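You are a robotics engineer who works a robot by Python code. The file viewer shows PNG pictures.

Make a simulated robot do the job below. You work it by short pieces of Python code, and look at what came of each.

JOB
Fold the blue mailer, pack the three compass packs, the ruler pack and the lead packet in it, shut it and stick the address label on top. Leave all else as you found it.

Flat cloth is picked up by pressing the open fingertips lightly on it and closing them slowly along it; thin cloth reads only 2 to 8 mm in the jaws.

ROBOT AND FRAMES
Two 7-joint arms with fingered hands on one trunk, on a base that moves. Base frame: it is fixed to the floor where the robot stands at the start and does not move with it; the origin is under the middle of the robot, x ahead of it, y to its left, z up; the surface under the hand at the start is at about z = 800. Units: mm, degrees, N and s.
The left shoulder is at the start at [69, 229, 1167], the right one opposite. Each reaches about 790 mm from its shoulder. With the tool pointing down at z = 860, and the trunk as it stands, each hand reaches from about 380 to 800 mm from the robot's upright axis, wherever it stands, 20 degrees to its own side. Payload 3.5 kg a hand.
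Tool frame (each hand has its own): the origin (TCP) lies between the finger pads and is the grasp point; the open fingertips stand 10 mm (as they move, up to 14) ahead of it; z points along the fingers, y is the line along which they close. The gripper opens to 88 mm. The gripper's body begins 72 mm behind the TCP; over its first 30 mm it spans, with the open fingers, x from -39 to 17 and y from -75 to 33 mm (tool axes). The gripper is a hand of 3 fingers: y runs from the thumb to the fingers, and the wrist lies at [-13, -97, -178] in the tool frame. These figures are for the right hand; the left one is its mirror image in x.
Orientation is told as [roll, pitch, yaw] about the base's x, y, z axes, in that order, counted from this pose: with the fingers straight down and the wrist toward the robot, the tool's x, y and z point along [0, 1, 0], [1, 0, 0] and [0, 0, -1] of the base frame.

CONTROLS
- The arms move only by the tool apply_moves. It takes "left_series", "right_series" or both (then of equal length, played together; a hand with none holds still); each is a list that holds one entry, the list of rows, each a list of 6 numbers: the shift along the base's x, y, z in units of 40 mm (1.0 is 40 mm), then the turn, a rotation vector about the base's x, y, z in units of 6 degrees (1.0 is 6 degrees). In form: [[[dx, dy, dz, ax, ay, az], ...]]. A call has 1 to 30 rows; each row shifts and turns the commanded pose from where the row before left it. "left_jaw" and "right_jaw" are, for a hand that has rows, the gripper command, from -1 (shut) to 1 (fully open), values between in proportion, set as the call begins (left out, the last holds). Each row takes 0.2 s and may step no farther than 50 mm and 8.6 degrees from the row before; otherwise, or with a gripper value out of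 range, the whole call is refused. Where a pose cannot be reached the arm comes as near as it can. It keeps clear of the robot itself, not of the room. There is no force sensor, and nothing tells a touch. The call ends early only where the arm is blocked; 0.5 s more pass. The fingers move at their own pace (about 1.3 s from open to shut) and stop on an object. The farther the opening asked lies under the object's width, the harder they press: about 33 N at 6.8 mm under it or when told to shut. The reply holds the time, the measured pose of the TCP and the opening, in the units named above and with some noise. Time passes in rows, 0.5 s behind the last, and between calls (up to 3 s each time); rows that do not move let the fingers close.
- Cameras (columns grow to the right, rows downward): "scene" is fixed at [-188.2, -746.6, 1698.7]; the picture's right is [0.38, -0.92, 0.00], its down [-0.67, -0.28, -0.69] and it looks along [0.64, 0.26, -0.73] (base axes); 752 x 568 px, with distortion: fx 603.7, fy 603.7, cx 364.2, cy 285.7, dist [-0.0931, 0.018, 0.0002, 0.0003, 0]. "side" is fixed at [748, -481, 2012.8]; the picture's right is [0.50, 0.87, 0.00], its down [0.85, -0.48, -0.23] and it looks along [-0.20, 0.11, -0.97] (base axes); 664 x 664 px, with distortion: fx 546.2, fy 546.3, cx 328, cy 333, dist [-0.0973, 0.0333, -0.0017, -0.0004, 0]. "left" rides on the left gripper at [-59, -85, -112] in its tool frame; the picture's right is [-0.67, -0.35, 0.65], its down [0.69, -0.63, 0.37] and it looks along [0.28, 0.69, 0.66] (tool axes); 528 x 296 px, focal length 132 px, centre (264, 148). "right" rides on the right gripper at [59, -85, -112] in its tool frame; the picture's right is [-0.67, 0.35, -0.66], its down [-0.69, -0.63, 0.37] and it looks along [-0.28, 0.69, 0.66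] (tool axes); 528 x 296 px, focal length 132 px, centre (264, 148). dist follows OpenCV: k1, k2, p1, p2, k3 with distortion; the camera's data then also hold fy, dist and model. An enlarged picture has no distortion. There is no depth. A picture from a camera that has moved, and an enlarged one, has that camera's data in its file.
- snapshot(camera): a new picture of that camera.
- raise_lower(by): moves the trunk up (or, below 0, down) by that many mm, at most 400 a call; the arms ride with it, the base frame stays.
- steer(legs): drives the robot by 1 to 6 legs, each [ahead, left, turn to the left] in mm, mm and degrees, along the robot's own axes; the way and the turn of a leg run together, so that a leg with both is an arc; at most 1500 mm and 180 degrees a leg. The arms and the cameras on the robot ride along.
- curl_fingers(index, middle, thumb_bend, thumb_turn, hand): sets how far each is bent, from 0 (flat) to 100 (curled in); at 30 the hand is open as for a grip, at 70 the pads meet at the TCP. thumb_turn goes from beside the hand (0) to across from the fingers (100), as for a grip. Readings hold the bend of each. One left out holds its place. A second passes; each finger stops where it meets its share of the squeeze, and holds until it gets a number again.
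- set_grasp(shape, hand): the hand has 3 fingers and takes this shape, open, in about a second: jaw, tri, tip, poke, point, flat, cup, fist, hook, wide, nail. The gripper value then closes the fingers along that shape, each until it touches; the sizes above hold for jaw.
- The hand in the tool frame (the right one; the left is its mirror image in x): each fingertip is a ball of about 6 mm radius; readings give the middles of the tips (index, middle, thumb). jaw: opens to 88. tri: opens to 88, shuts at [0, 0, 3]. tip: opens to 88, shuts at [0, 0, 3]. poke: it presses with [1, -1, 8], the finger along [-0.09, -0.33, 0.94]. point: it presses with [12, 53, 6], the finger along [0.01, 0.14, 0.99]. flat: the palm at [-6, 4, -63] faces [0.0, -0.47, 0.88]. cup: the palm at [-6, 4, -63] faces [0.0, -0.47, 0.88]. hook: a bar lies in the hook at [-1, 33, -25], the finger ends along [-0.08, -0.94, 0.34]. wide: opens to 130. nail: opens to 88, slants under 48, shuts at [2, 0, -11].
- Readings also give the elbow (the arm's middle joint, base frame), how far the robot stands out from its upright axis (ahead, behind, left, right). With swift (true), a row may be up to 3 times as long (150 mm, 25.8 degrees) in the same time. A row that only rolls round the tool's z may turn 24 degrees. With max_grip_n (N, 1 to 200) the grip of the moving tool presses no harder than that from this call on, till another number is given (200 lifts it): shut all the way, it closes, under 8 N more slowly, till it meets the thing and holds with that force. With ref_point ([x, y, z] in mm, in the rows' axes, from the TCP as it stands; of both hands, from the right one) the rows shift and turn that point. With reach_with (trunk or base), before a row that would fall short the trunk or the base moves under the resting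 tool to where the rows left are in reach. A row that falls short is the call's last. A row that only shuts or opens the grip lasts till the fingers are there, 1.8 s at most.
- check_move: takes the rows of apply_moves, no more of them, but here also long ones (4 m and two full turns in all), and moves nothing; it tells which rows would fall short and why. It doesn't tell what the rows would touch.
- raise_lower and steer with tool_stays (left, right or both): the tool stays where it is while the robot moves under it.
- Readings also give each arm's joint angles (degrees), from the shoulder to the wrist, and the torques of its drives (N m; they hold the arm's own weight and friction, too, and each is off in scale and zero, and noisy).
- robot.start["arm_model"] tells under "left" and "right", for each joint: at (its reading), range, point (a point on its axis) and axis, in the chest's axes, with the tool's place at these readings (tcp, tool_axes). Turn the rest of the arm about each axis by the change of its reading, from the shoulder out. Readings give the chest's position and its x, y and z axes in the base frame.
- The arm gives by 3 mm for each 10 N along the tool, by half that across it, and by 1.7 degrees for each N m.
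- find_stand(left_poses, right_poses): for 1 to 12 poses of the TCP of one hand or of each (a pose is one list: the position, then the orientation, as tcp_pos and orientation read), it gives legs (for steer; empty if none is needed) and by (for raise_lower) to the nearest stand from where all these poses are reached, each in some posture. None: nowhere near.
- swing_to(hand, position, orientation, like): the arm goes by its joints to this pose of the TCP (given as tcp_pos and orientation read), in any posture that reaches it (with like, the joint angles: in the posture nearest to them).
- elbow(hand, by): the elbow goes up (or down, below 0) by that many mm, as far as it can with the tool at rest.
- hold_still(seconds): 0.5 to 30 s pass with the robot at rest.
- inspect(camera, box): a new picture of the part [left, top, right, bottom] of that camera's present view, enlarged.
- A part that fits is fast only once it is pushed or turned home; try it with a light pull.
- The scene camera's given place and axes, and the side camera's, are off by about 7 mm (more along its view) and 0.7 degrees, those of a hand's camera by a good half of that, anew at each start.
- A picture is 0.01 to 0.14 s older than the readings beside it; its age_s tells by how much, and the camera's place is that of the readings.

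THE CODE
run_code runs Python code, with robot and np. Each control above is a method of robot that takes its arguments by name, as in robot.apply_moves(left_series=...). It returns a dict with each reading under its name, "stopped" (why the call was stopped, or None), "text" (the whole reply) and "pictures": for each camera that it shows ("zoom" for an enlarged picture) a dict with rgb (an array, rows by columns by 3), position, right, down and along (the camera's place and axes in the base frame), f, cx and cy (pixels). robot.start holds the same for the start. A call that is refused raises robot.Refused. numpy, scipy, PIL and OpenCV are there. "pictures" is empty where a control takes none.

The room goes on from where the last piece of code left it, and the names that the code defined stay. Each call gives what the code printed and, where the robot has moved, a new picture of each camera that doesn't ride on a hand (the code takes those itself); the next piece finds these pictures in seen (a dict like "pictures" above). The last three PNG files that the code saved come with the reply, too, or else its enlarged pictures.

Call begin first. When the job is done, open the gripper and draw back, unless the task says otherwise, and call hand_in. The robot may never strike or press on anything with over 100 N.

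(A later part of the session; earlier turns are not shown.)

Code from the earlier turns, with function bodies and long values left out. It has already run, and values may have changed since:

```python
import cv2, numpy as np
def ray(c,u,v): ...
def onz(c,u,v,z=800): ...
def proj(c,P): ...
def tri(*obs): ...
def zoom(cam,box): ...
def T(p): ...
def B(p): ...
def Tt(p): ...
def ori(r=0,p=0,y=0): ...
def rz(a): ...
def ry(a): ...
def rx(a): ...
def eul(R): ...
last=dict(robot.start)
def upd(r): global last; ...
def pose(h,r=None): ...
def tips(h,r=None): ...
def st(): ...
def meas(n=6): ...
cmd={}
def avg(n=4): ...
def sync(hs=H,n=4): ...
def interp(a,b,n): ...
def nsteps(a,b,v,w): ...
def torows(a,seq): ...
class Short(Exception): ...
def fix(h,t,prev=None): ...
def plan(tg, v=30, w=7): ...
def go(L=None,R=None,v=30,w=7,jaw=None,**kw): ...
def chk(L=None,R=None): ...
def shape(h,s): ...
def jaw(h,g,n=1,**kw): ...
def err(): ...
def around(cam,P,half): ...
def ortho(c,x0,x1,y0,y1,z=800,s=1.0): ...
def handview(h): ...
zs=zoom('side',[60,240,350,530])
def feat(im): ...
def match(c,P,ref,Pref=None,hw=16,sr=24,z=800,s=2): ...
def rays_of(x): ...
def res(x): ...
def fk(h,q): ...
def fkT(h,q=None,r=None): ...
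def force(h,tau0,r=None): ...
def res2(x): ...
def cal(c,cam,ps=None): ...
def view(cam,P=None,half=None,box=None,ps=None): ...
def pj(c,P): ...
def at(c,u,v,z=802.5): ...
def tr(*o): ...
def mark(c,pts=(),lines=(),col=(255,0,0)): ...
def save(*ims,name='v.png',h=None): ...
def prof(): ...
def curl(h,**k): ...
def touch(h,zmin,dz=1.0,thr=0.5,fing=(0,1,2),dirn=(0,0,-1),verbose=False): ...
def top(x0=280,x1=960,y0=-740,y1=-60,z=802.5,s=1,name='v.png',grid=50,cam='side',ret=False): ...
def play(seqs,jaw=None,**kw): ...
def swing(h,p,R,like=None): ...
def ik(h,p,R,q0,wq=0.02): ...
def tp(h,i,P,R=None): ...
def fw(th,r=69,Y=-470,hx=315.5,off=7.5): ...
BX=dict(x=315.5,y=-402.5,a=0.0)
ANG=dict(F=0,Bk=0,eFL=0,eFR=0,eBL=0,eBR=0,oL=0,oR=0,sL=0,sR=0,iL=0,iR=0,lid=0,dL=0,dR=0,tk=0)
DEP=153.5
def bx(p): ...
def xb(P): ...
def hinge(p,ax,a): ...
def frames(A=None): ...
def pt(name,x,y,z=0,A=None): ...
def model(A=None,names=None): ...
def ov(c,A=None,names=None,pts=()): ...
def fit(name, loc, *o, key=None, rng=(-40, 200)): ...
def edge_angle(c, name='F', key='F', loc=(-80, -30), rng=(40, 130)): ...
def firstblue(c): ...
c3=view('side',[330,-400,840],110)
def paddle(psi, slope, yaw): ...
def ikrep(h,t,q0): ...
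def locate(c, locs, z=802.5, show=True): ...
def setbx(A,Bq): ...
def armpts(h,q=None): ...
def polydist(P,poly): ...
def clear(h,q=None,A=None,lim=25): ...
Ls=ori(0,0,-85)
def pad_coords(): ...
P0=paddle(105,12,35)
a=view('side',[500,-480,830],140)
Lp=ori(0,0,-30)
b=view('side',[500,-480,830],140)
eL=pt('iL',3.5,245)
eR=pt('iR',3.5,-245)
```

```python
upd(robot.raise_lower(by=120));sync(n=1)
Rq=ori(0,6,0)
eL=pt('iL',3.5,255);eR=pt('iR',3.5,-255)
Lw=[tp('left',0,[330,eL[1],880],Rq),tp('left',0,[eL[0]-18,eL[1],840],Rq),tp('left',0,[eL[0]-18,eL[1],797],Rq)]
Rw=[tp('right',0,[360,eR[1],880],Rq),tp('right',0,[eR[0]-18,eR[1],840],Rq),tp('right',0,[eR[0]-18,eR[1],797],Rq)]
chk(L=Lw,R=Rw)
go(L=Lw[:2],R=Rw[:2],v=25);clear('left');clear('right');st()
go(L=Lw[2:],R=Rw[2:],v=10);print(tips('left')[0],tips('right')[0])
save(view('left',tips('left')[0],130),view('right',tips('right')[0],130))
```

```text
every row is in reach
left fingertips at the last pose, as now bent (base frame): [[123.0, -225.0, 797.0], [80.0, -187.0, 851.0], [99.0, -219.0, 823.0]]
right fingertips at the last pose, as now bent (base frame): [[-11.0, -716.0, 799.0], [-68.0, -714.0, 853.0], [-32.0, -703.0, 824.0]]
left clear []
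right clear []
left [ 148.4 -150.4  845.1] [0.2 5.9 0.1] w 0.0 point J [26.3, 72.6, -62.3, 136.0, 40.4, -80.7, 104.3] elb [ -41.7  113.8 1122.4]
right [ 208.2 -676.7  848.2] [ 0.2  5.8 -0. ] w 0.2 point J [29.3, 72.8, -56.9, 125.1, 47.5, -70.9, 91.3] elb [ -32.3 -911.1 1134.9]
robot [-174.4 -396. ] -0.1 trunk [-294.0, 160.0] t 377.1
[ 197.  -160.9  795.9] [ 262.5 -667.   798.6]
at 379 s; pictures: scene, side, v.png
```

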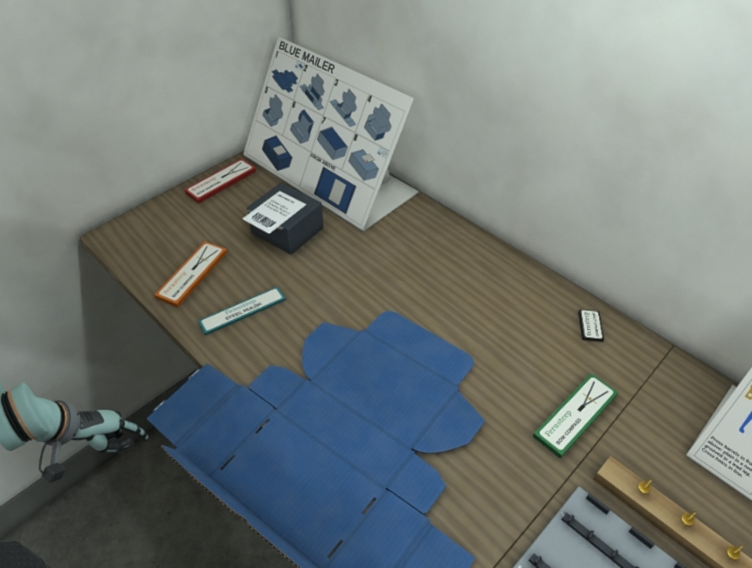

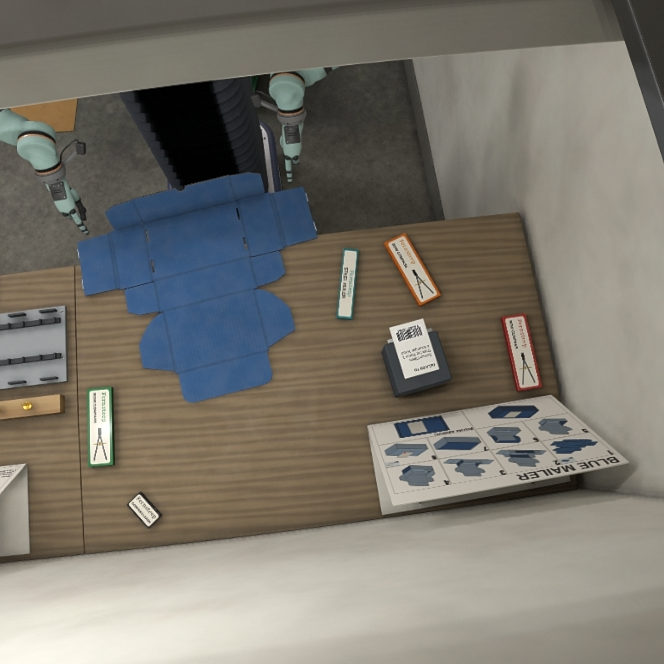

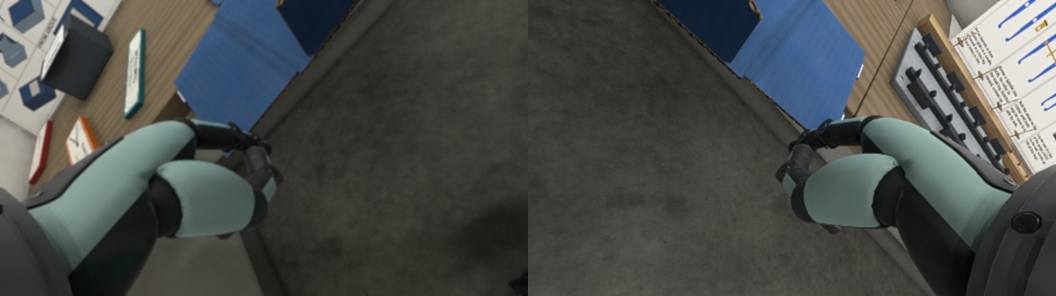

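```python
go(L=[tp('left',0,[200,-160,792],Rq)],R=[tp('right',0,[262,-667,792],Rq)],v=4)
go(L=[tp('left',0,[212,-160,792],Rq)],R=[tp('right',0,[273,-667,792],Rq)],v=3)
go(L=[tp('left',0,[285,-150,792],Rq)],R=[tp('right',0,[285,-660,792],Rq)],v=5)
go(L=[tp('left',0,[306,-148,792],Rq)],R=[tp('right',0,[306,-658,792],Rq)],v=4)
print(tips('left')[0],tips('right')[0])
go(L=[cmd['left'][0]+[-12,0,0],cmd['left'][0]+[-12,20,110]],R=[cmd['right'][0]+[-12,0,0],cmd['right'][0]+[-12,-20,110]],v=20)
BX.update(x=309,y=-395,a=0)
c=top(220,800,-740,-60,s=1)
FL=[(DEP+198,178),(DEP+198,-178),(DEP+298,97),(DEP+298,-97),(DEP+62,-188),(DEP+62,188),(DEP-5,-283),(DEP-5,283)]
locate(c,FL,show=False);save(ov(c),h=500)
```

```text
[ 305.9 -149.5  792.4] [ 305.2 -658.   794.3]
{'x': 303.5, 'y': -401.4, 'a': 0.6} res [0.5 0.3 0.4 0.2 0.  0.3 0.9 0.5]
at 388 s; pictures: scene, side, v.png
```

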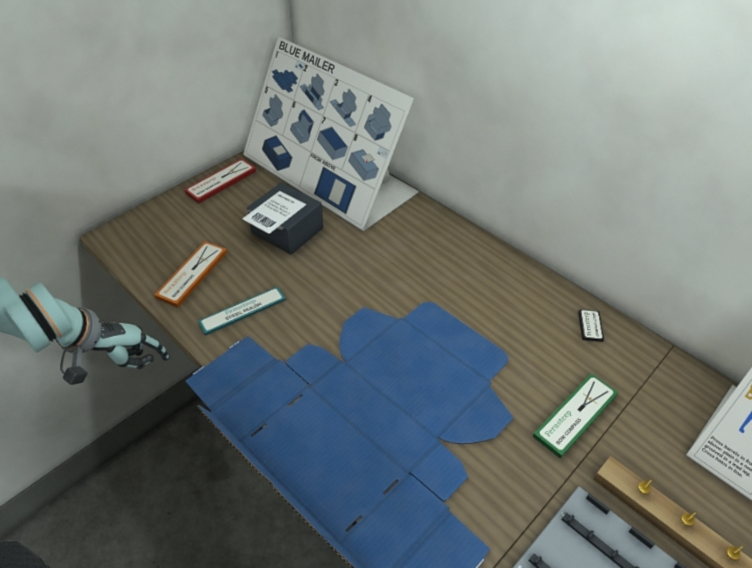

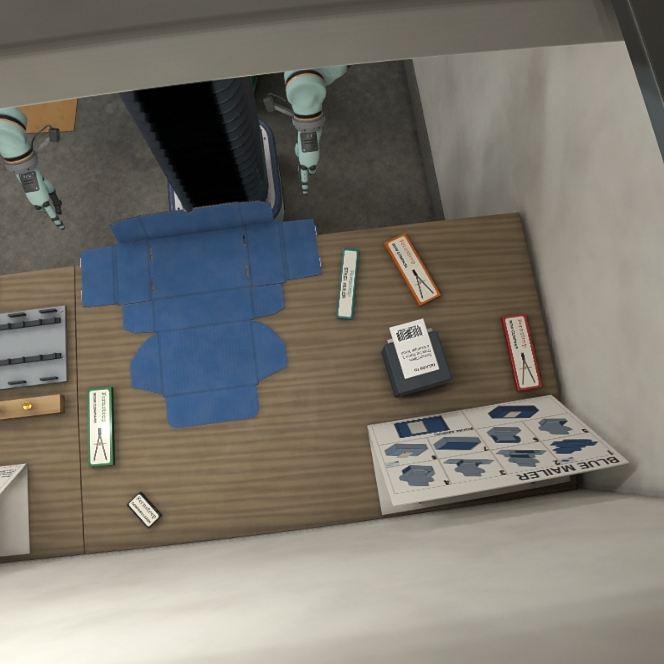

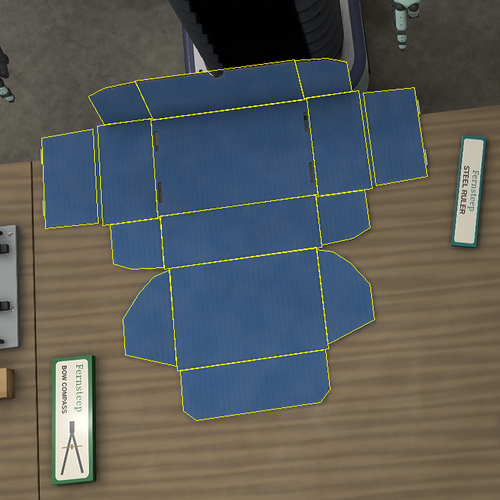

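```python
go(L=[([300,-150,990],ori(0,0,-20))],R=[([300,-680,990],ori(0,0,10))])
shape('right','nail');jaw('right',-0.1);curl('right',index=0)
upd(robot.steer(legs=[[155,-50,0],[0,0,20]]));upd(robot.raise_lower(by=-90));sync(n=2);st();print(last['right_fingertips'])
def bk(ch,r,y,off=7.5):
    t=np.radians(ch);return bx([DEP+r*np.cos(t)+off*np.sin(t),y,r*np.sin(t)-off*np.cos(t)])
Rt=ori(0,-20,85)
q=last['right_joint angles']
for ch in(3,30,60,85,105):
    q=ikrep('right',tp('right',2,bk(ch,172,-166),ry(-0.8*(ch-3))@Rt),q);clear('right',q)
q=last['left_joint angles']
for P,a in [([317,-400,808],(0,0,-85)),([430,-480,808],(0,0,-30)),([385,-485,808],(0,0,-25))]:
    q=ikrep('left',tp('left',0,P,ori(*a)),q);clear('left',q)
```

```text
left [340.3 -53.5 902.7] [0.1 0.  0.3] w 80.4 point J [50.8, 82.4, -47.1, 126.9, 75.7, -66.1, 63.5] elb [  -5.1  101.7 1112.3]
right [ 525.  -551.9  900.5] [ 0.1 -0.2 30.3] w 92.6 fingers J [45.3, 84.8, -42.6, 126.6, 73.4, -68.2, 71.1] elb [ 334.4 -875.7 1117.2]
robot [ -15.6 -448.4] 20.1 trunk [-205.0, 250.0] t 399.4
[[9.5, 81.0, -19.8], [-8.2, -2.9, -39.7], [1.6, -26.2, -11.3]]
right e0.1 [ 73.  65. -98.  61. -12.  55.  55.] elb [ 410. -771. 1094.] wr [ 638. -642.  905.] eul [ -0. -20.  85.]
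right clear []
right e0.0 [ 72.  83. -88.  92.  -7.  28.  49.] elb [ 367. -841. 1145.] wr [ 581. -642.  979.] eul [-23. -20.  93.]
right clear []
right e0.0 [ 31.  94. -40. 121.  -6.   4.  37.] elb [ 294. -903. 1139.] wr [ 483. -643. 1024.] eul [-48. -17. 101.]
right clear []
right e0.0 [ -9.  84.  -2. 138. -19.  -9.  29.] elb [ 224. -935. 1087.] wr [ 391. -644. 1021.] eul [-68. -12. 107.]
right clear []
right e8.4 [-22.  61.   1. 144. -40.  -0.  11.] elb [ 131. -928.  998.] wr [ 328. -649.  985.] eul [-84.  -8. 109.]
right clear []
left e0.0 [ 58.  35. -62. 110.  97. -74.  -9.] elb [158. -16. 970.] wr [ 331. -281.  942.] eul [  0.   0. -85.]
left clear []
left e0.0 [ 50.   7. -57. 103.  50. -96.  59.] elb [ 167. -151.  900.] wr [ 340. -400.  942.] eul [  0.   0. -30.]
left clear []
left e0.0 [  43.    5.  -60.  111.   45. -107.   70.] elb [ 138. -163.  876.] wr [ 288. -414.  942.] eul [  0.   0. -25.]
left clear [(16, 'flange', 'F')]
at 399 s; pictures: scene, side
```

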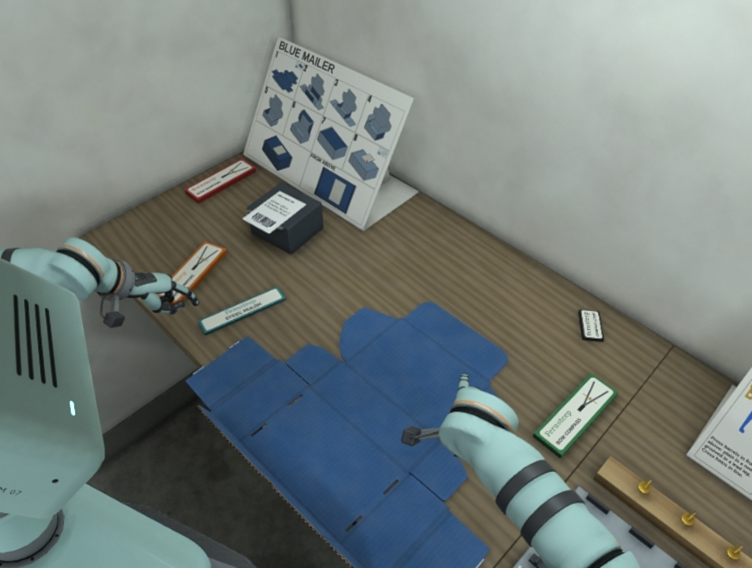

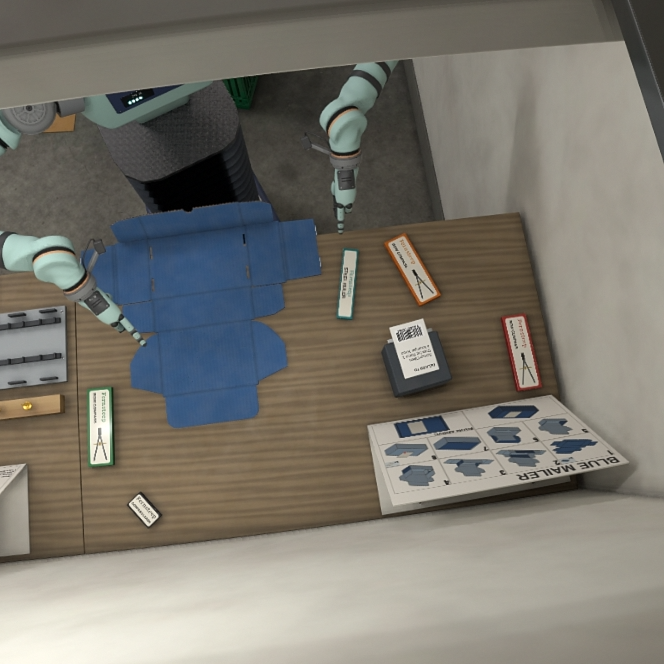

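```python
arc=lambda ch,y=-166,k=0.6: tp('right',2,bk(ch,172,y),ry(-k*(ch-3))@Rt)
S=bk(0,172,-194);S[2]=811
chk(R=[tp('right',2,S+[0,0,70],Rt),tp('right',2,S,Rt)]+[arc(c) for c in(5,25,45,65,85,100)])
go(R=[tp('right',2,S+[0,0,70],Rt)],L=[([330,-250,950],ori(0,0,-60)),tp('left',0,[325,-402,920],Ls)],v=25,w=6);st();clear('left');clear('right')
sync(n=1)
go(R=[tp('right',2,S,Rt)],L=[tp('left',0,[318,-402,815],Ls)],v=10);print(tips('right')[2],tips('left')[0]);clear('left');clear('right')
```

```text
every row is in reach
right fingertips at the last pose, as now bent (base frame): [[192.0, -584.0, 996.0], [171.0, -670.0, 999.0], [190.0, -690.0, 972.0]]
left [ 332.9 -348.1  919.8] [ -0.2  -0.5 -84.9] w 80.4 point J [73.2, 40.3, -58.3, 116.2, 111.4, -77.6, 1.6] elb [ 191.5   -6.2 1049. ]
right [ 636.5 -565.1  878.8] [  0.  -19.8  84.8] w 92.6 fingers J [44.7, 63.6, -28.5, 69.8, 143.3, -75.2, -50.9] elb [ 363.8 -821.6 1030.3]
robot [ -15.6 -448.4] 20.1 trunk [-205.0, 250.0] t 403.7
left clear []
right clear []
[ 630.  -592.3  810.5] [ 320.1 -404.1  816.2]
left clear []
right clear []
at 407 s; pictures: scene, side
```

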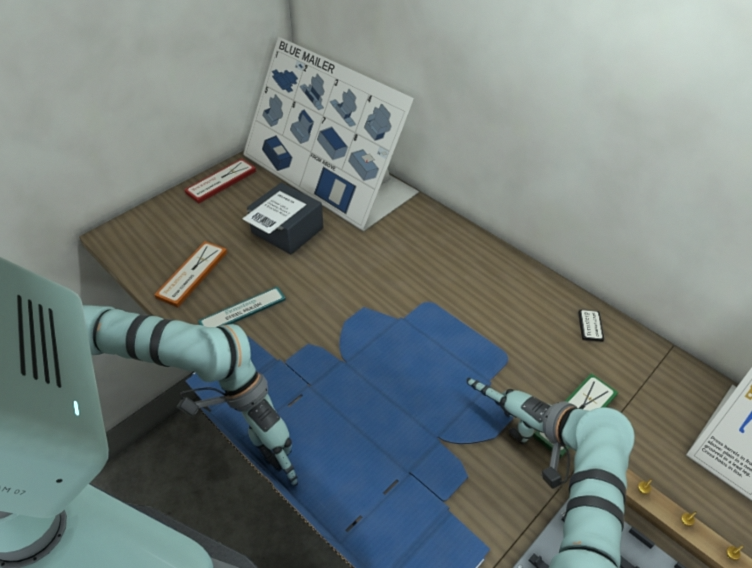

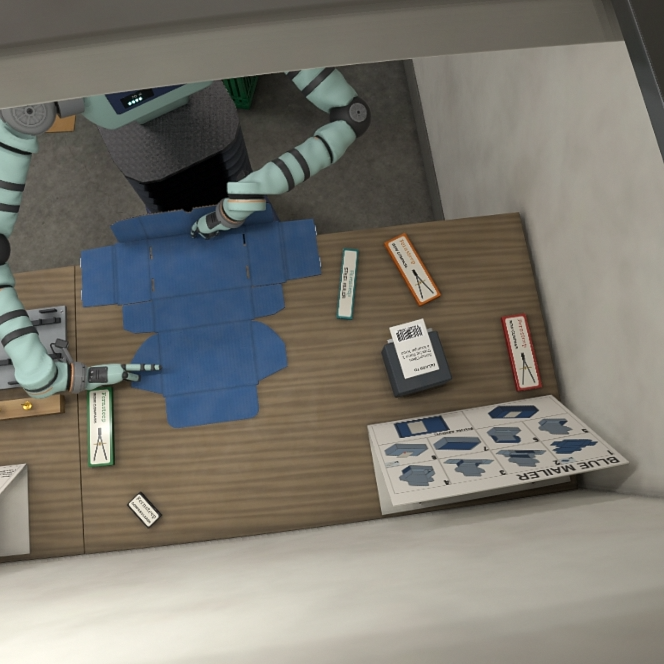

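```python
REF=cal(zs,'side')
def tripoint(l,zg):
    Pref=np.array([465.2+l[0]+0.002*l[1],-402.0+l[1]-0.002*l[0],802.5]);P=bx([*l,1]);o=[]
    for cam in('side','scene'):
        c=view(cam,[P[0],P[1],zg],62);m=match(c,P,REF,Pref,hw=14,sr=22,z=zg)
        if m is None: return None
        o.append((c,*pj(c,m[1])[0]))
    return tr(*o)[0]
zg=803
for z in(808,806,805,804,803,802):
    go(L=[tp('left',0,[318,-402,z],Ls)],v=1.5)
    P=tripoint((DEP+198,178),zg);print(z,tips('left')[0],P)
    if P is None: break
    zg=P[2]
    if zg>824: break
c=view('right',tips('right')[2],80);save(c)
```

```text
808 [ 319.8 -402.2  807.5] [ 653.7 -219.1  802.5]
806 [ 319.6 -402.7  806.4] [ 653.7 -219.1  802.5]
805 [ 319.2 -402.8  807.8] [ 653.6 -219.1  803.1]
804 [ 318.7 -402.9  806.9] [ 653.6 -219.   803.8]
803 [ 319.7 -403.6  805.5] [ 653.2 -219.1  810.7]
802 [ 320.3 -403.5  805.1] [ 652.2 -219.4  826.7]
at 412 s; pictures: scene, side, v.png
```

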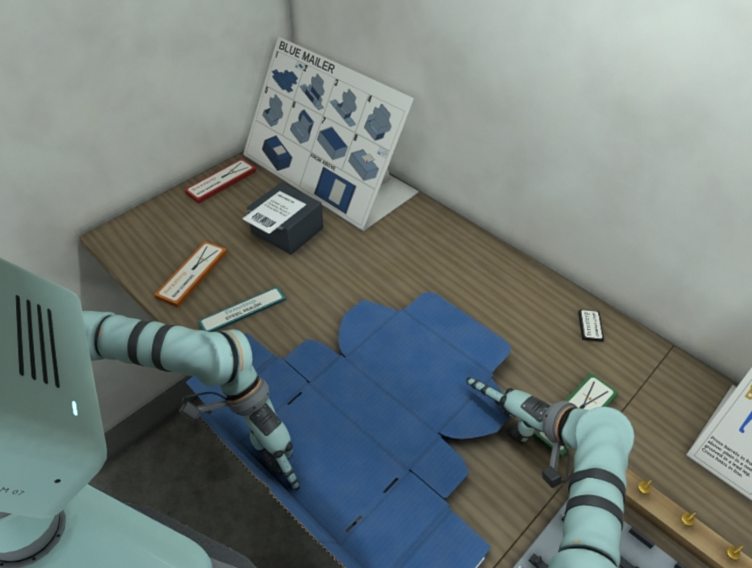

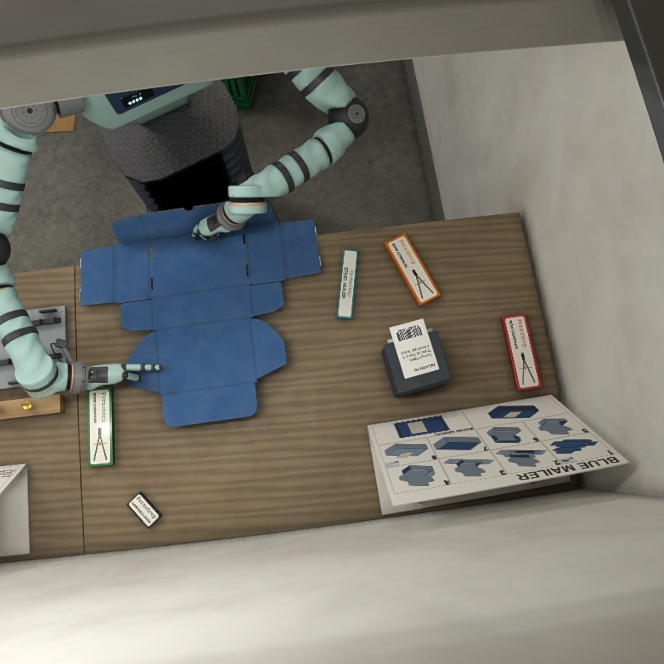

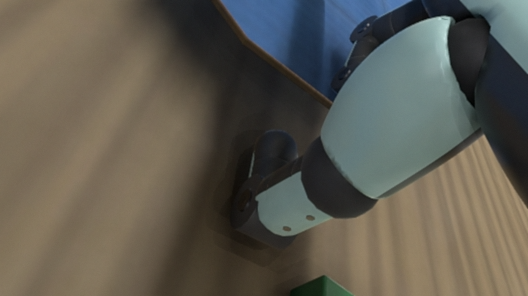

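```python
go(R=[cmd['right'][0]+[0,28,-1]],v=4);print(tips('right')[2]);c1=view('right',tips('right')[2],80)
go(L=[cmd['left'][0]+[0,0,10]],v=1.5)
go(L=[tp('left',0,[335,-402,860],Ls),tp('left',0,[428,-478,860],Lp)],v=20);clear('left');sync(['left'],1)
go(L=[tp('left',0,[428,-478,820],Lp)],v=10);tauL=np.array(last['left_joint torques'])
go(L=[tp('left',0,[428,-478,802.5],Lp)],v=2.5);print(tips('left')[0],force('left',tauL),last['left_fingertips'][0]);clear('left')
c2=view('right',tips('right')[2],80);save(c1,c2)
```

```text
[ 630.  -563.1  810.6]
left clear []
[ 428.5 -478.   807.4] [ 0.9 -0.1  9.8] [-11.1, 53.8, -1.4]
left clear [(23, 'cam', 'F')]
at 423 s; pictures: scene, side, v.png
```

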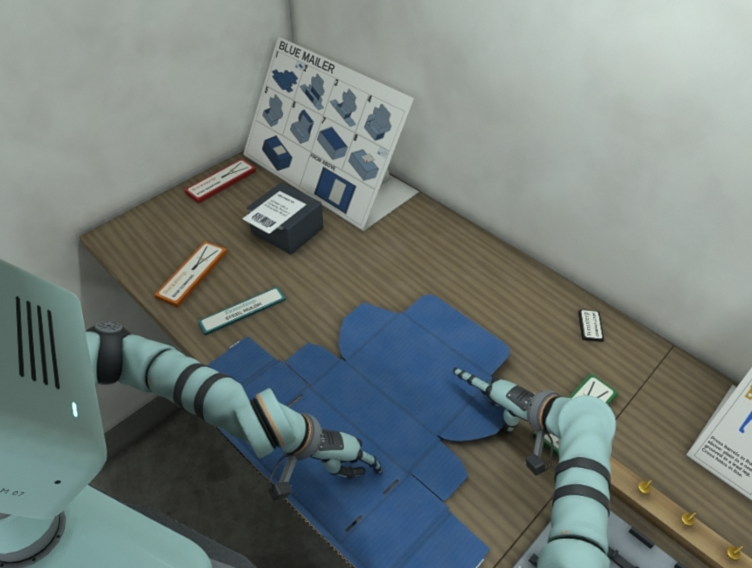

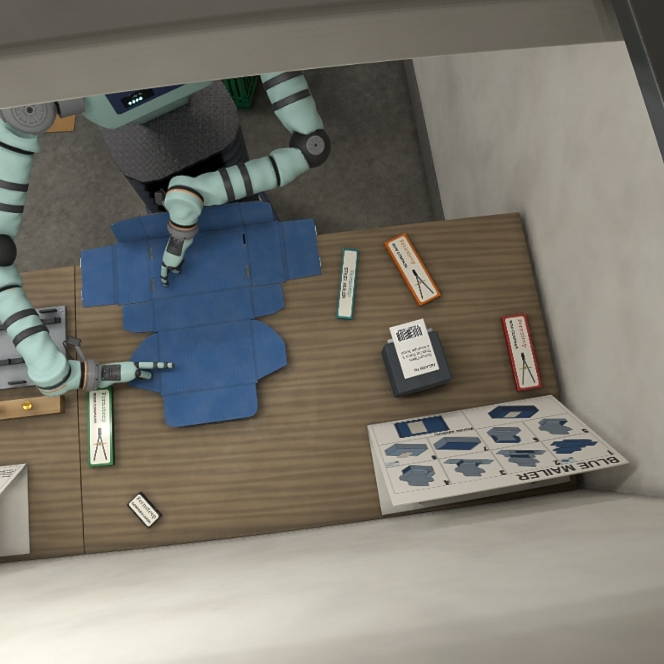

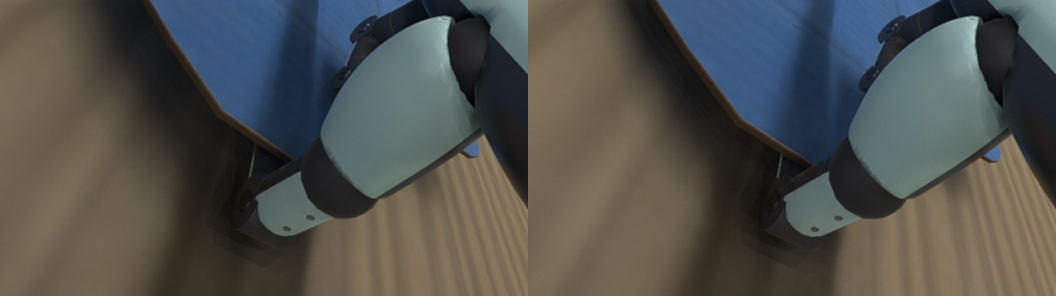

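```python
go(L=[cmd['left'][0]+[0,0,-2]],v=2);print(force('left',tauL))
go(R=[arc(c,y=-164+min(c,40)*0.1) for c in range(8,51,3)],v=10);print(tips('right')[2],force('left',tauL))
c1=view('right',tips('right')[2],110);c2=view('scene',[520,-450,880],140);save(c1,ov(c2,dict(Bk=35,lid=18)),h=450)
```

```text
[ 0.4  0.  13.1]
[ 574.  -558.9  929.3] [ 1.2 -0.4 14.3]
at 427 s; pictures: scene, side, v.png
```

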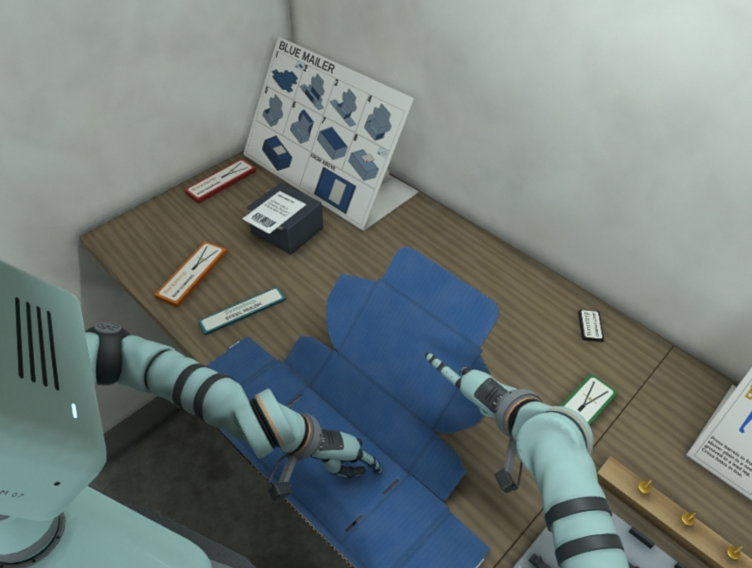

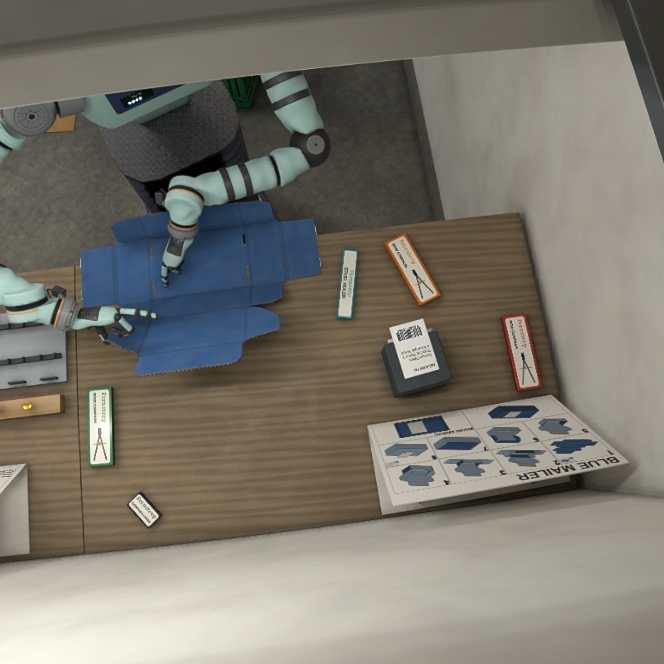

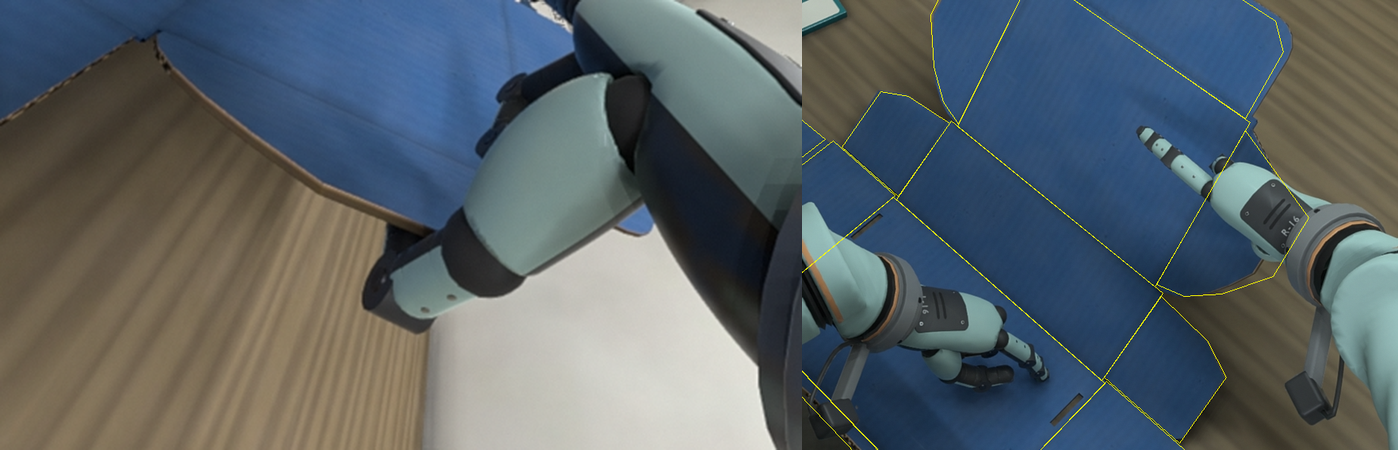

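```python
go(R=[arc(c,y=-159.5,k=0.6+0.1*(c-50)/50) for c in range(53,102,3)],v=10);print(tips('right')[2],force('left',tauL));st()
c1=view('right',tips('right')[2],110);c2=view('scene',[470,-450,900],150);save(c1,ov(c2,dict(Bk=85,lid=16)),h=450,name='a.png')
go(R=[arc(c,y=-160,k=0.6+0.1*max(0,c-50)/50) for c in range(96,38,-4)],v=14)
c2=view('scene',[520,-450,900],150);c3=view('side',[520,-450,900],130);save(ov(c3,dict(Bk=48,lid=0)),ov(c2,dict(Bk=48,lid=0)),h=450,name='b.png')
```

```text
['right hand out of reach, approached as far as the arm can: row 18 (row 18: joint 1, 4 at its end (1 is at the shoulder); short by 6.0 mm and 2.0 degrees)', "right joints allow a turn about the tool's z of: [30.0, 0.0]"]
right wanted [ 435.2 -530.5  974.3] at [ 440.1 -530.   975.7] [-69.7 -12.  107.3]
Traceback (most recent call last):
  File "code56", line 2, in <module>
    go(R=[arc(c,y=-159.5,k=0.6+0.1*(c-50)/50) for c in range(53,102,3)],v=10);print(tips('right')[2],force('left',tauL));st()
    ~~^^^^^^^^^^^^^^^^^^^^^^^^^^^^^^^^^^^^^^^^^^^^^^^^^^^^^^^^^^^^^^^^^^^^^^^
  File "code9", line 59, in go
    return play(plan(tg,v,w),jaw,**kw)
  File "code25", line 17, in play
    raise Short()
Short
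at 431 s; pictures: scene, side
```

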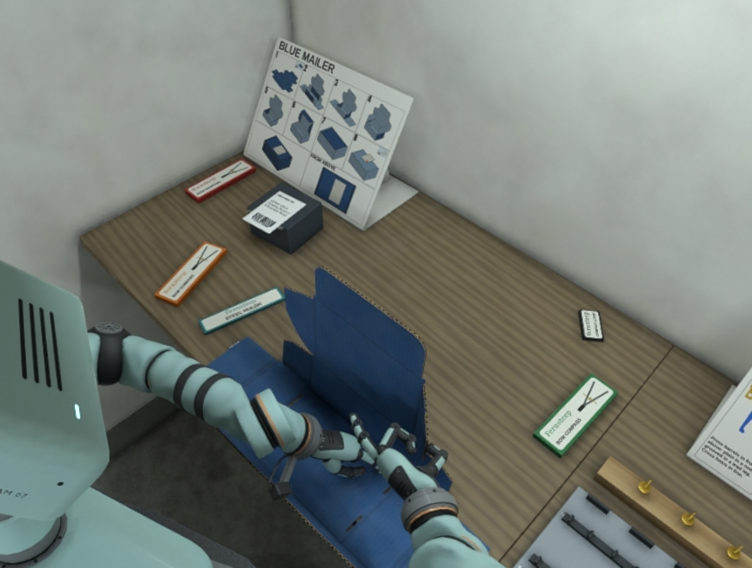

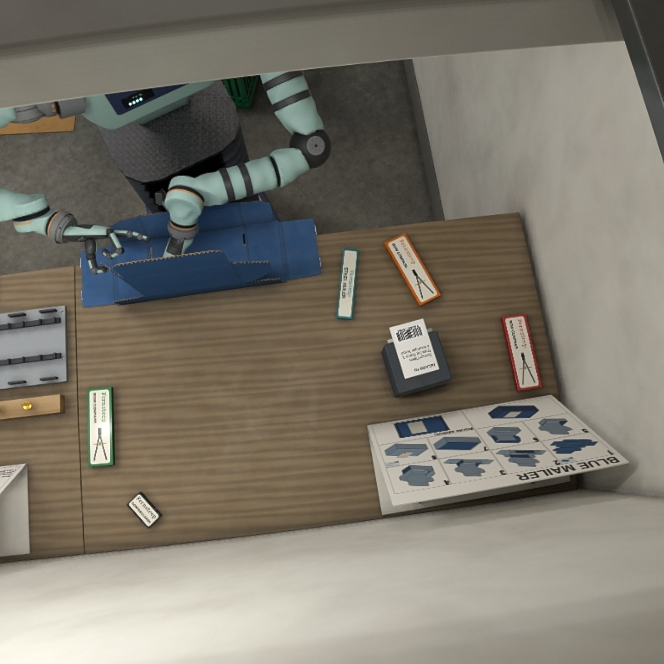

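```python
st()
c2=view('scene',[470,-450,900],150);c3=view('side',[470,-450,900],130);save(ov(c3,dict(Bk=85,lid=16)),ov(c2,dict(Bk=85,lid=16)),h=450,name='a.png')
go(R=[arc(c,y=-160,k=0.6+0.1*max(0,c-50)/50) for c in range(96,38,-4)],v=14)
c2=view('scene',[520,-450,900],150);c3=view('side',[520,-450,900],130);save(ov(c3,dict(Bk=48,lid=0)),ov(c2,dict(Bk=48,lid=0)),h=450,name='b.png')
```

```text
left [ 387.7 -440.4  805.7] [ -0.5  -1.6 -30.1] w 80.5 point J [65.9, 16.8, -72.0, 105.6, 53.3, -83.0, 73.8] elb [ 214.8 -107.4  963.9]
right [ 440.1 -530.   975.7] [-69.7 -12.  107.3] w 93.1 fingers J [-53.0, 113.6, 26.1, 145.1, 102.5, 44.3, -114.5] elb [ 269.3 -900.2 1214. ]
robot [ -15.6 -448.4] 20.1 trunk [-205.0, 250.0] t 431.5
at 435 s; pictures: scene, side, a.png, b.png
```

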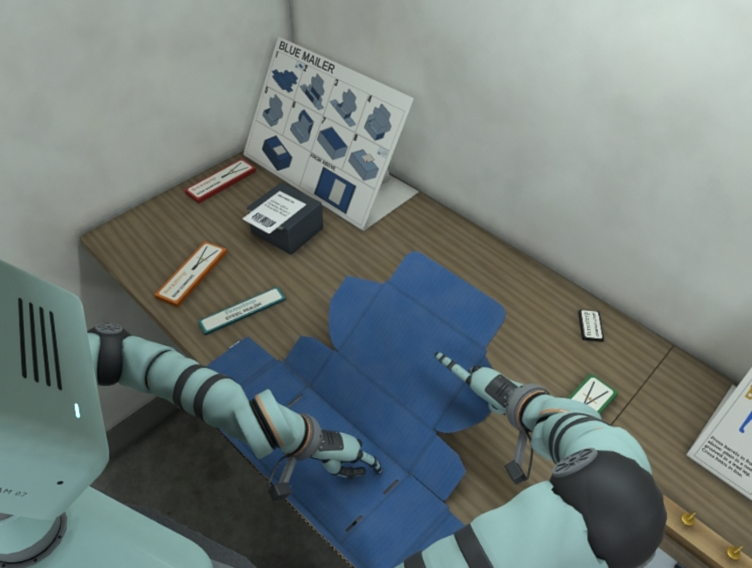

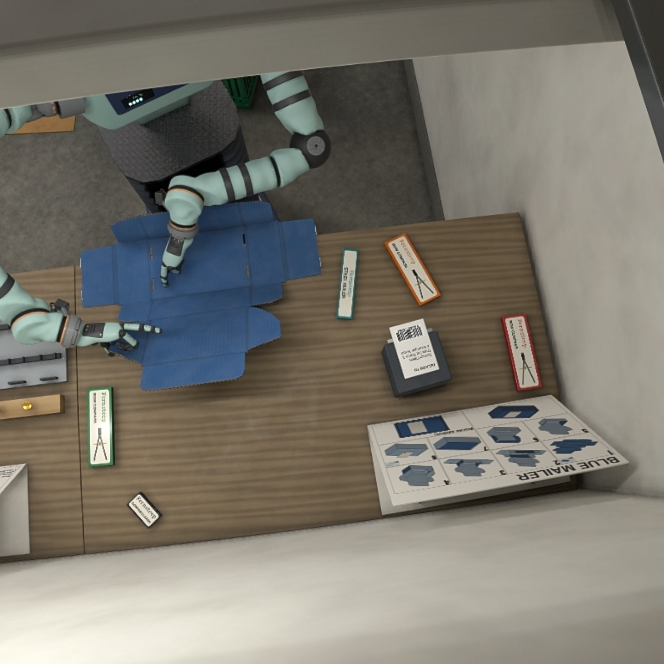

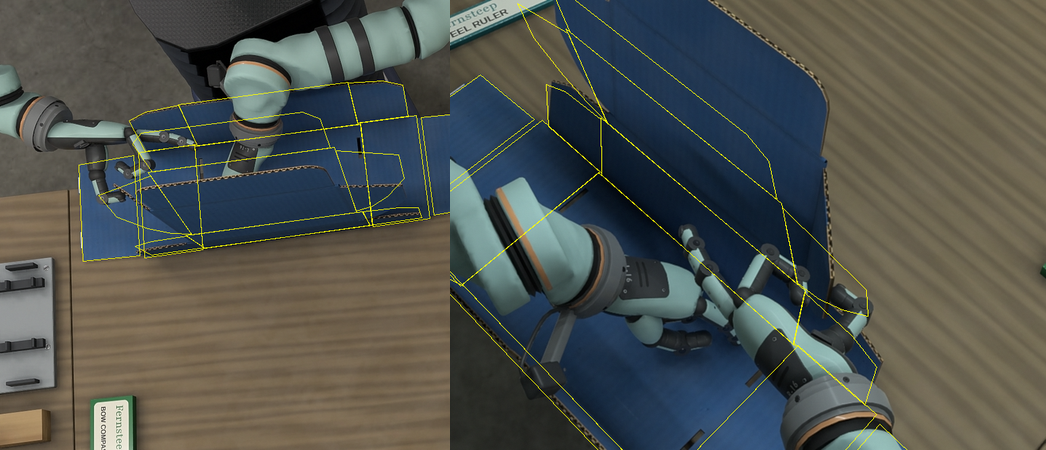

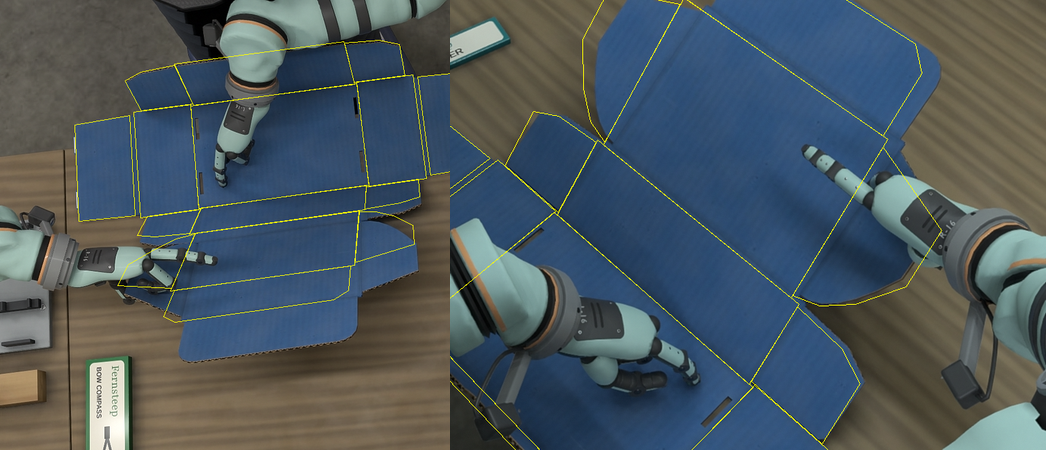

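```python
go(R=[cmd['right'][0]+[0,-45,0]],v=8)
go(R=[cmd['right'][0]+[-20,-70,30]],v=20);st()
c2=view('scene',[520,-450,900],170);c3=view('side',[520,-450,900],130);save(ov(c3,dict(Bk=40,lid=0,dR=15)),ov(c2,dict(Bk=40,lid=0,dR=15)),h=560,name='b.png')
```

```text
left [ 387.6 -440.6  805.6] [ -0.4  -1.6 -30. ] w 80.4 point J [65.7, 16.8, -72.1, 105.7, 53.1, -83.0, 74.0] elb [ 214.2 -106.8  961.8]
right [ 577.1 -645.9  936.8] [-24.1 -20.4  93.3] w 93.0 fingers J [-43.1, 131.4, 9.4, 94.7, 29.4, 53.9, 10.9] elb [ 314.1 -834.9 1258. ]
robot [ -15.6 -448.4] 20.1 trunk [-205.0, 250.0] t 438.1
at 438 s; pictures: scene, side, b.png
```

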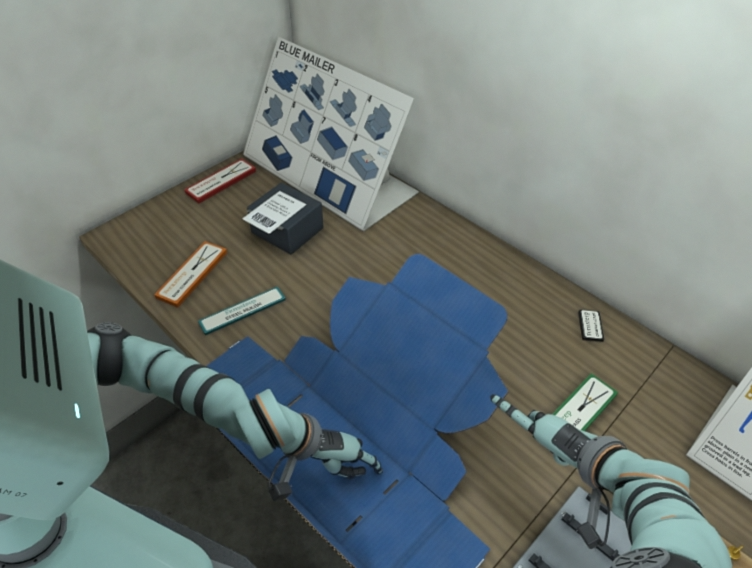

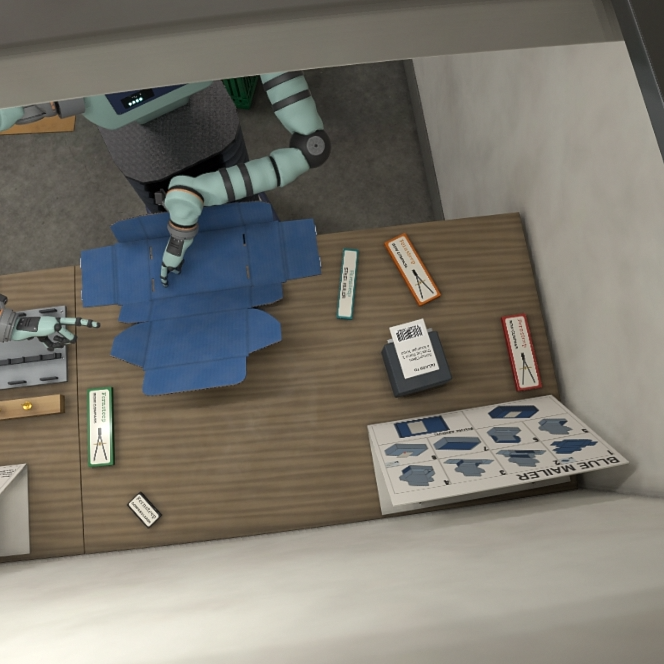

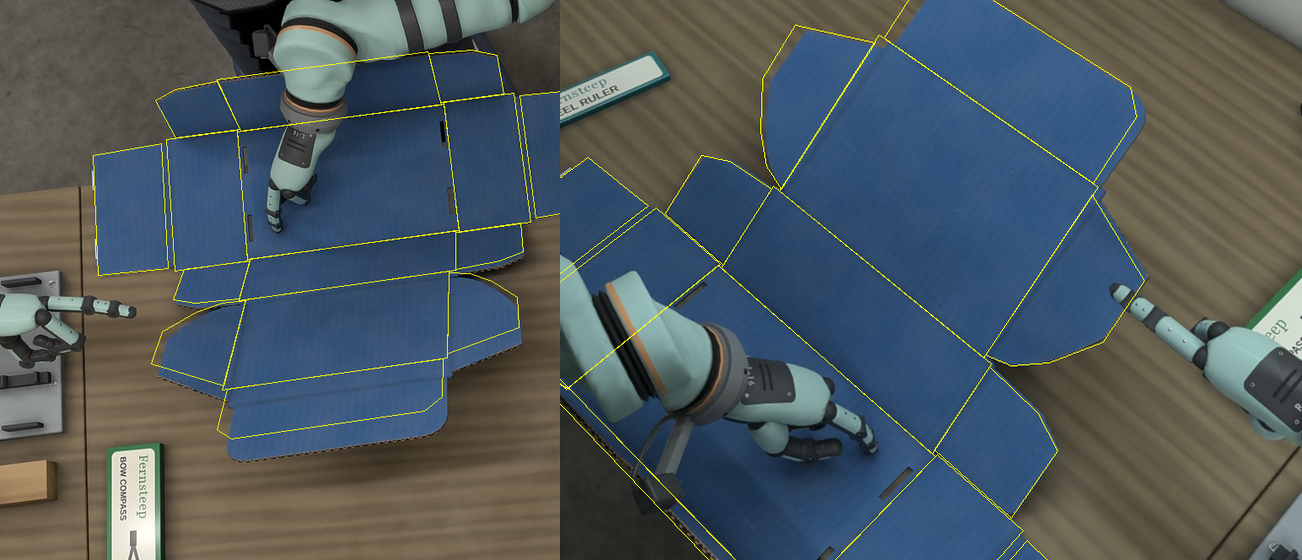

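```python
ANG.update(Bk=36,lid=-2,dR=17)
go(L=[cmd['left'][0]+[0,0,14]],v=4)
Lp=ori(0,0,-25)
go(L=[tp('left',0,[387,-480,818],Lp)],v=15);tauL=np.array(last['left_joint torques'])
go(L=[tp('left',0,[387,-480,800],Lp)],v=3);print(tips('left')[0],force('left',tauL));clear('left')
go(R=[cmd['right'][0]+[-40,-100,130]],v=30)
shape('right','flat');curl('right',index=24,middle=24,thumb_bend=100);upd(robot.hold_still(seconds=1.5));pad_coords()
def pad2(th,r,y,psi,sl,yw): return tp('right',0,bk(th,r,y),paddle(psi,sl,yw))
path=[(33,172,-215,90,12,15),(33,172,-95,90,12,15),(55,160,-92,90,14,12),(75,130,-90,95,20,8),(90,90,-90,100,25,5),(110,80,-90,112,25,3),(126,80,-90,125,25,0)]
q=[57,36,-18,49,142,-91,23]
for a in path:
    q=ikrep('right',pad2(*a),q);clear('right',q,A=dict(Bk=a[0]))
    if a is path[0]:q0=q
```

```text
[ 386.8 -481.8  806.6] [ 0.9  0.  12.1]
left clear [(11, 'flange', 'F')]
[24.0, 24.0, 100.0, 19.0] [[6.0, 75.0, 31.0], [-8.0, 78.0, 32.0], [33.0, 38.0, 1.0]]
right e0.1 [  41.   46.   11.   36.  164. -141.   49.] elb [ 359. -777.  969.] wr [ 623. -792.  905.] eul [84. 11. 46.]
right clear [(21, 'flange', 'rack'), (23, 'wrist', 'rack')]
right e0.0 [  39.   34.   13.   56.  145. -120.   48.] elb [ 345. -731.  924.] wr [ 622. -672.  905.] eul [84. 11. 46.]
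right clear [(23, 'wrist', 'rack')]
right e0.0 [  30.   37.   11.   77.  148. -117.   60.] elb [ 314. -763.  911.] wr [ 581. -667.  951.] eul [83. 12. 49.]
right clear []
right e0.0 [  24.   40.    9.   92.  148. -117.   64.] elb [ 291. -789.  908.] wr [ 538. -659.  970.] eul [76. 15. 53.]
right clear []
right e0.0 [  21.   40.    7.   97.  144. -120.   62.] elb [ 277. -796.  902.] wr [ 515. -650.  955.] eul [69. 17. 56.]
right clear []
right e0.0 [  18.   38.    8.  103.  141. -123.   56.] elb [ 263. -795.  893.] wr [ 494. -643.  955.] eul [59. 12. 60.]
right clear []
right e0.0 [  18.   36.    8.  108.  139. -128.   48.] elb [ 257. -791.  887.] wr [ 478. -634.  960.] eul [48.  7. 67.]
right clear []
at 447 s; pictures: scene, side
```

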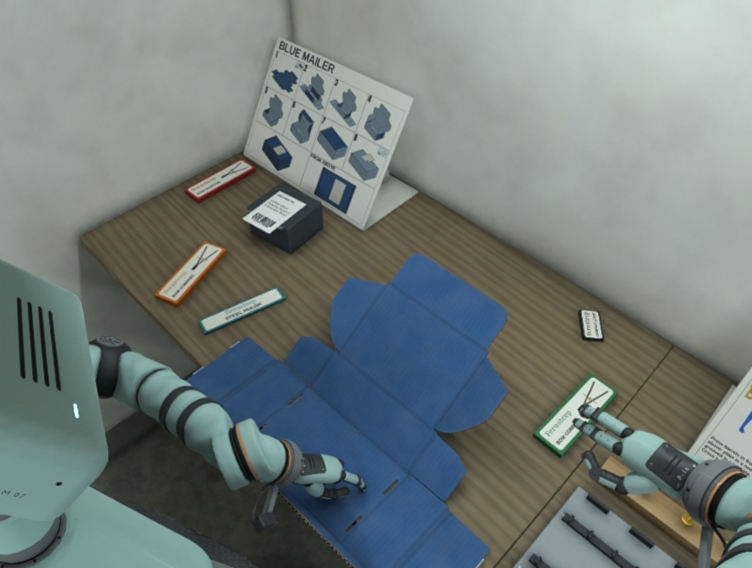

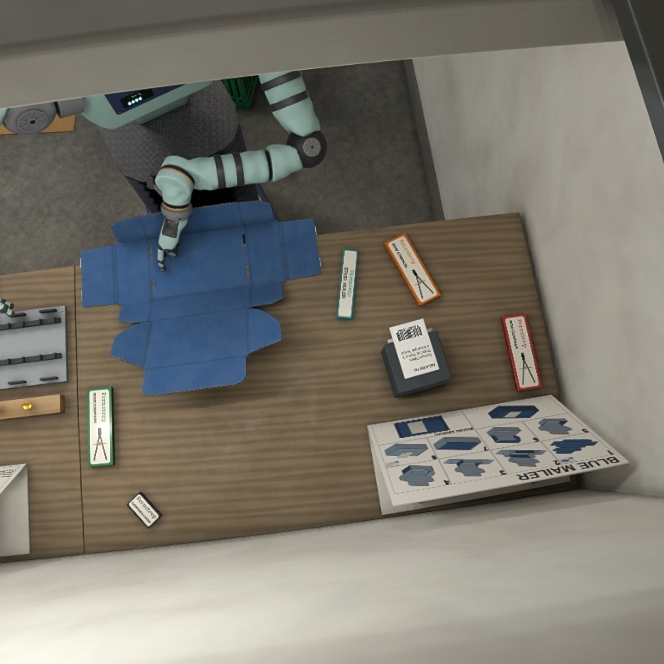

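```python
go(R=[cmd['right'][0]+[-40,0,50]],v=30)
t=tp('right',0,[540,-680,1100],paddle(100,12,25));q,e=ik('right',*t,[45,55,-10,65,150,-105,40]);print(q,e)
swing('right',*t,like=q);st()
path=[(31,172,-196,92,12,22),(31,172,-140,92,12,20),(33,172,-95,90,12,15),(55,160,-92,90,14,12),(75,130,-90,95,20,8),(90,90,-90,100,25,5),(110,80,-90,112,25,3),(126,80,-90,125,25,0)]
t0=pad2(*path[0]);chk(R=[(t0[0]+[0,-10,100],t0[1])]+[pad2(*a) for a in path])
```

```text
[  20.5   55.7   41.    87.6  164.  -126.    78.1] 14.990706673288855
left [ 344.6 -449.1  804.7] [ -0.5  -1.6 -24.9] w 80.5 point J [62.2, 15.4, -74.7, 113.4, 50.4, -95.0, 88.0] elb [ 204.3 -109.6  946.6]
right [ 496.1 -714.7 1098.8] [75.5  5.7 37.1] w 40.2 fingers J [-23.4, 101.3, 21.6, 81.5, -29.1, 95.1, 140.8] elb [ 242.4 -926.2 1180.2]
robot [ -15.6 -448.4] 20.1 trunk [-205.0, 250.0] t 451.0
every row is in reach
right fingertips at the last pose, as now bent (base frame): [[200.0, -612.0, 871.0], [207.0, -616.0, 857.0], [201.0, -631.0, 922.0]]
at 451 s; pictures: scene, side
```

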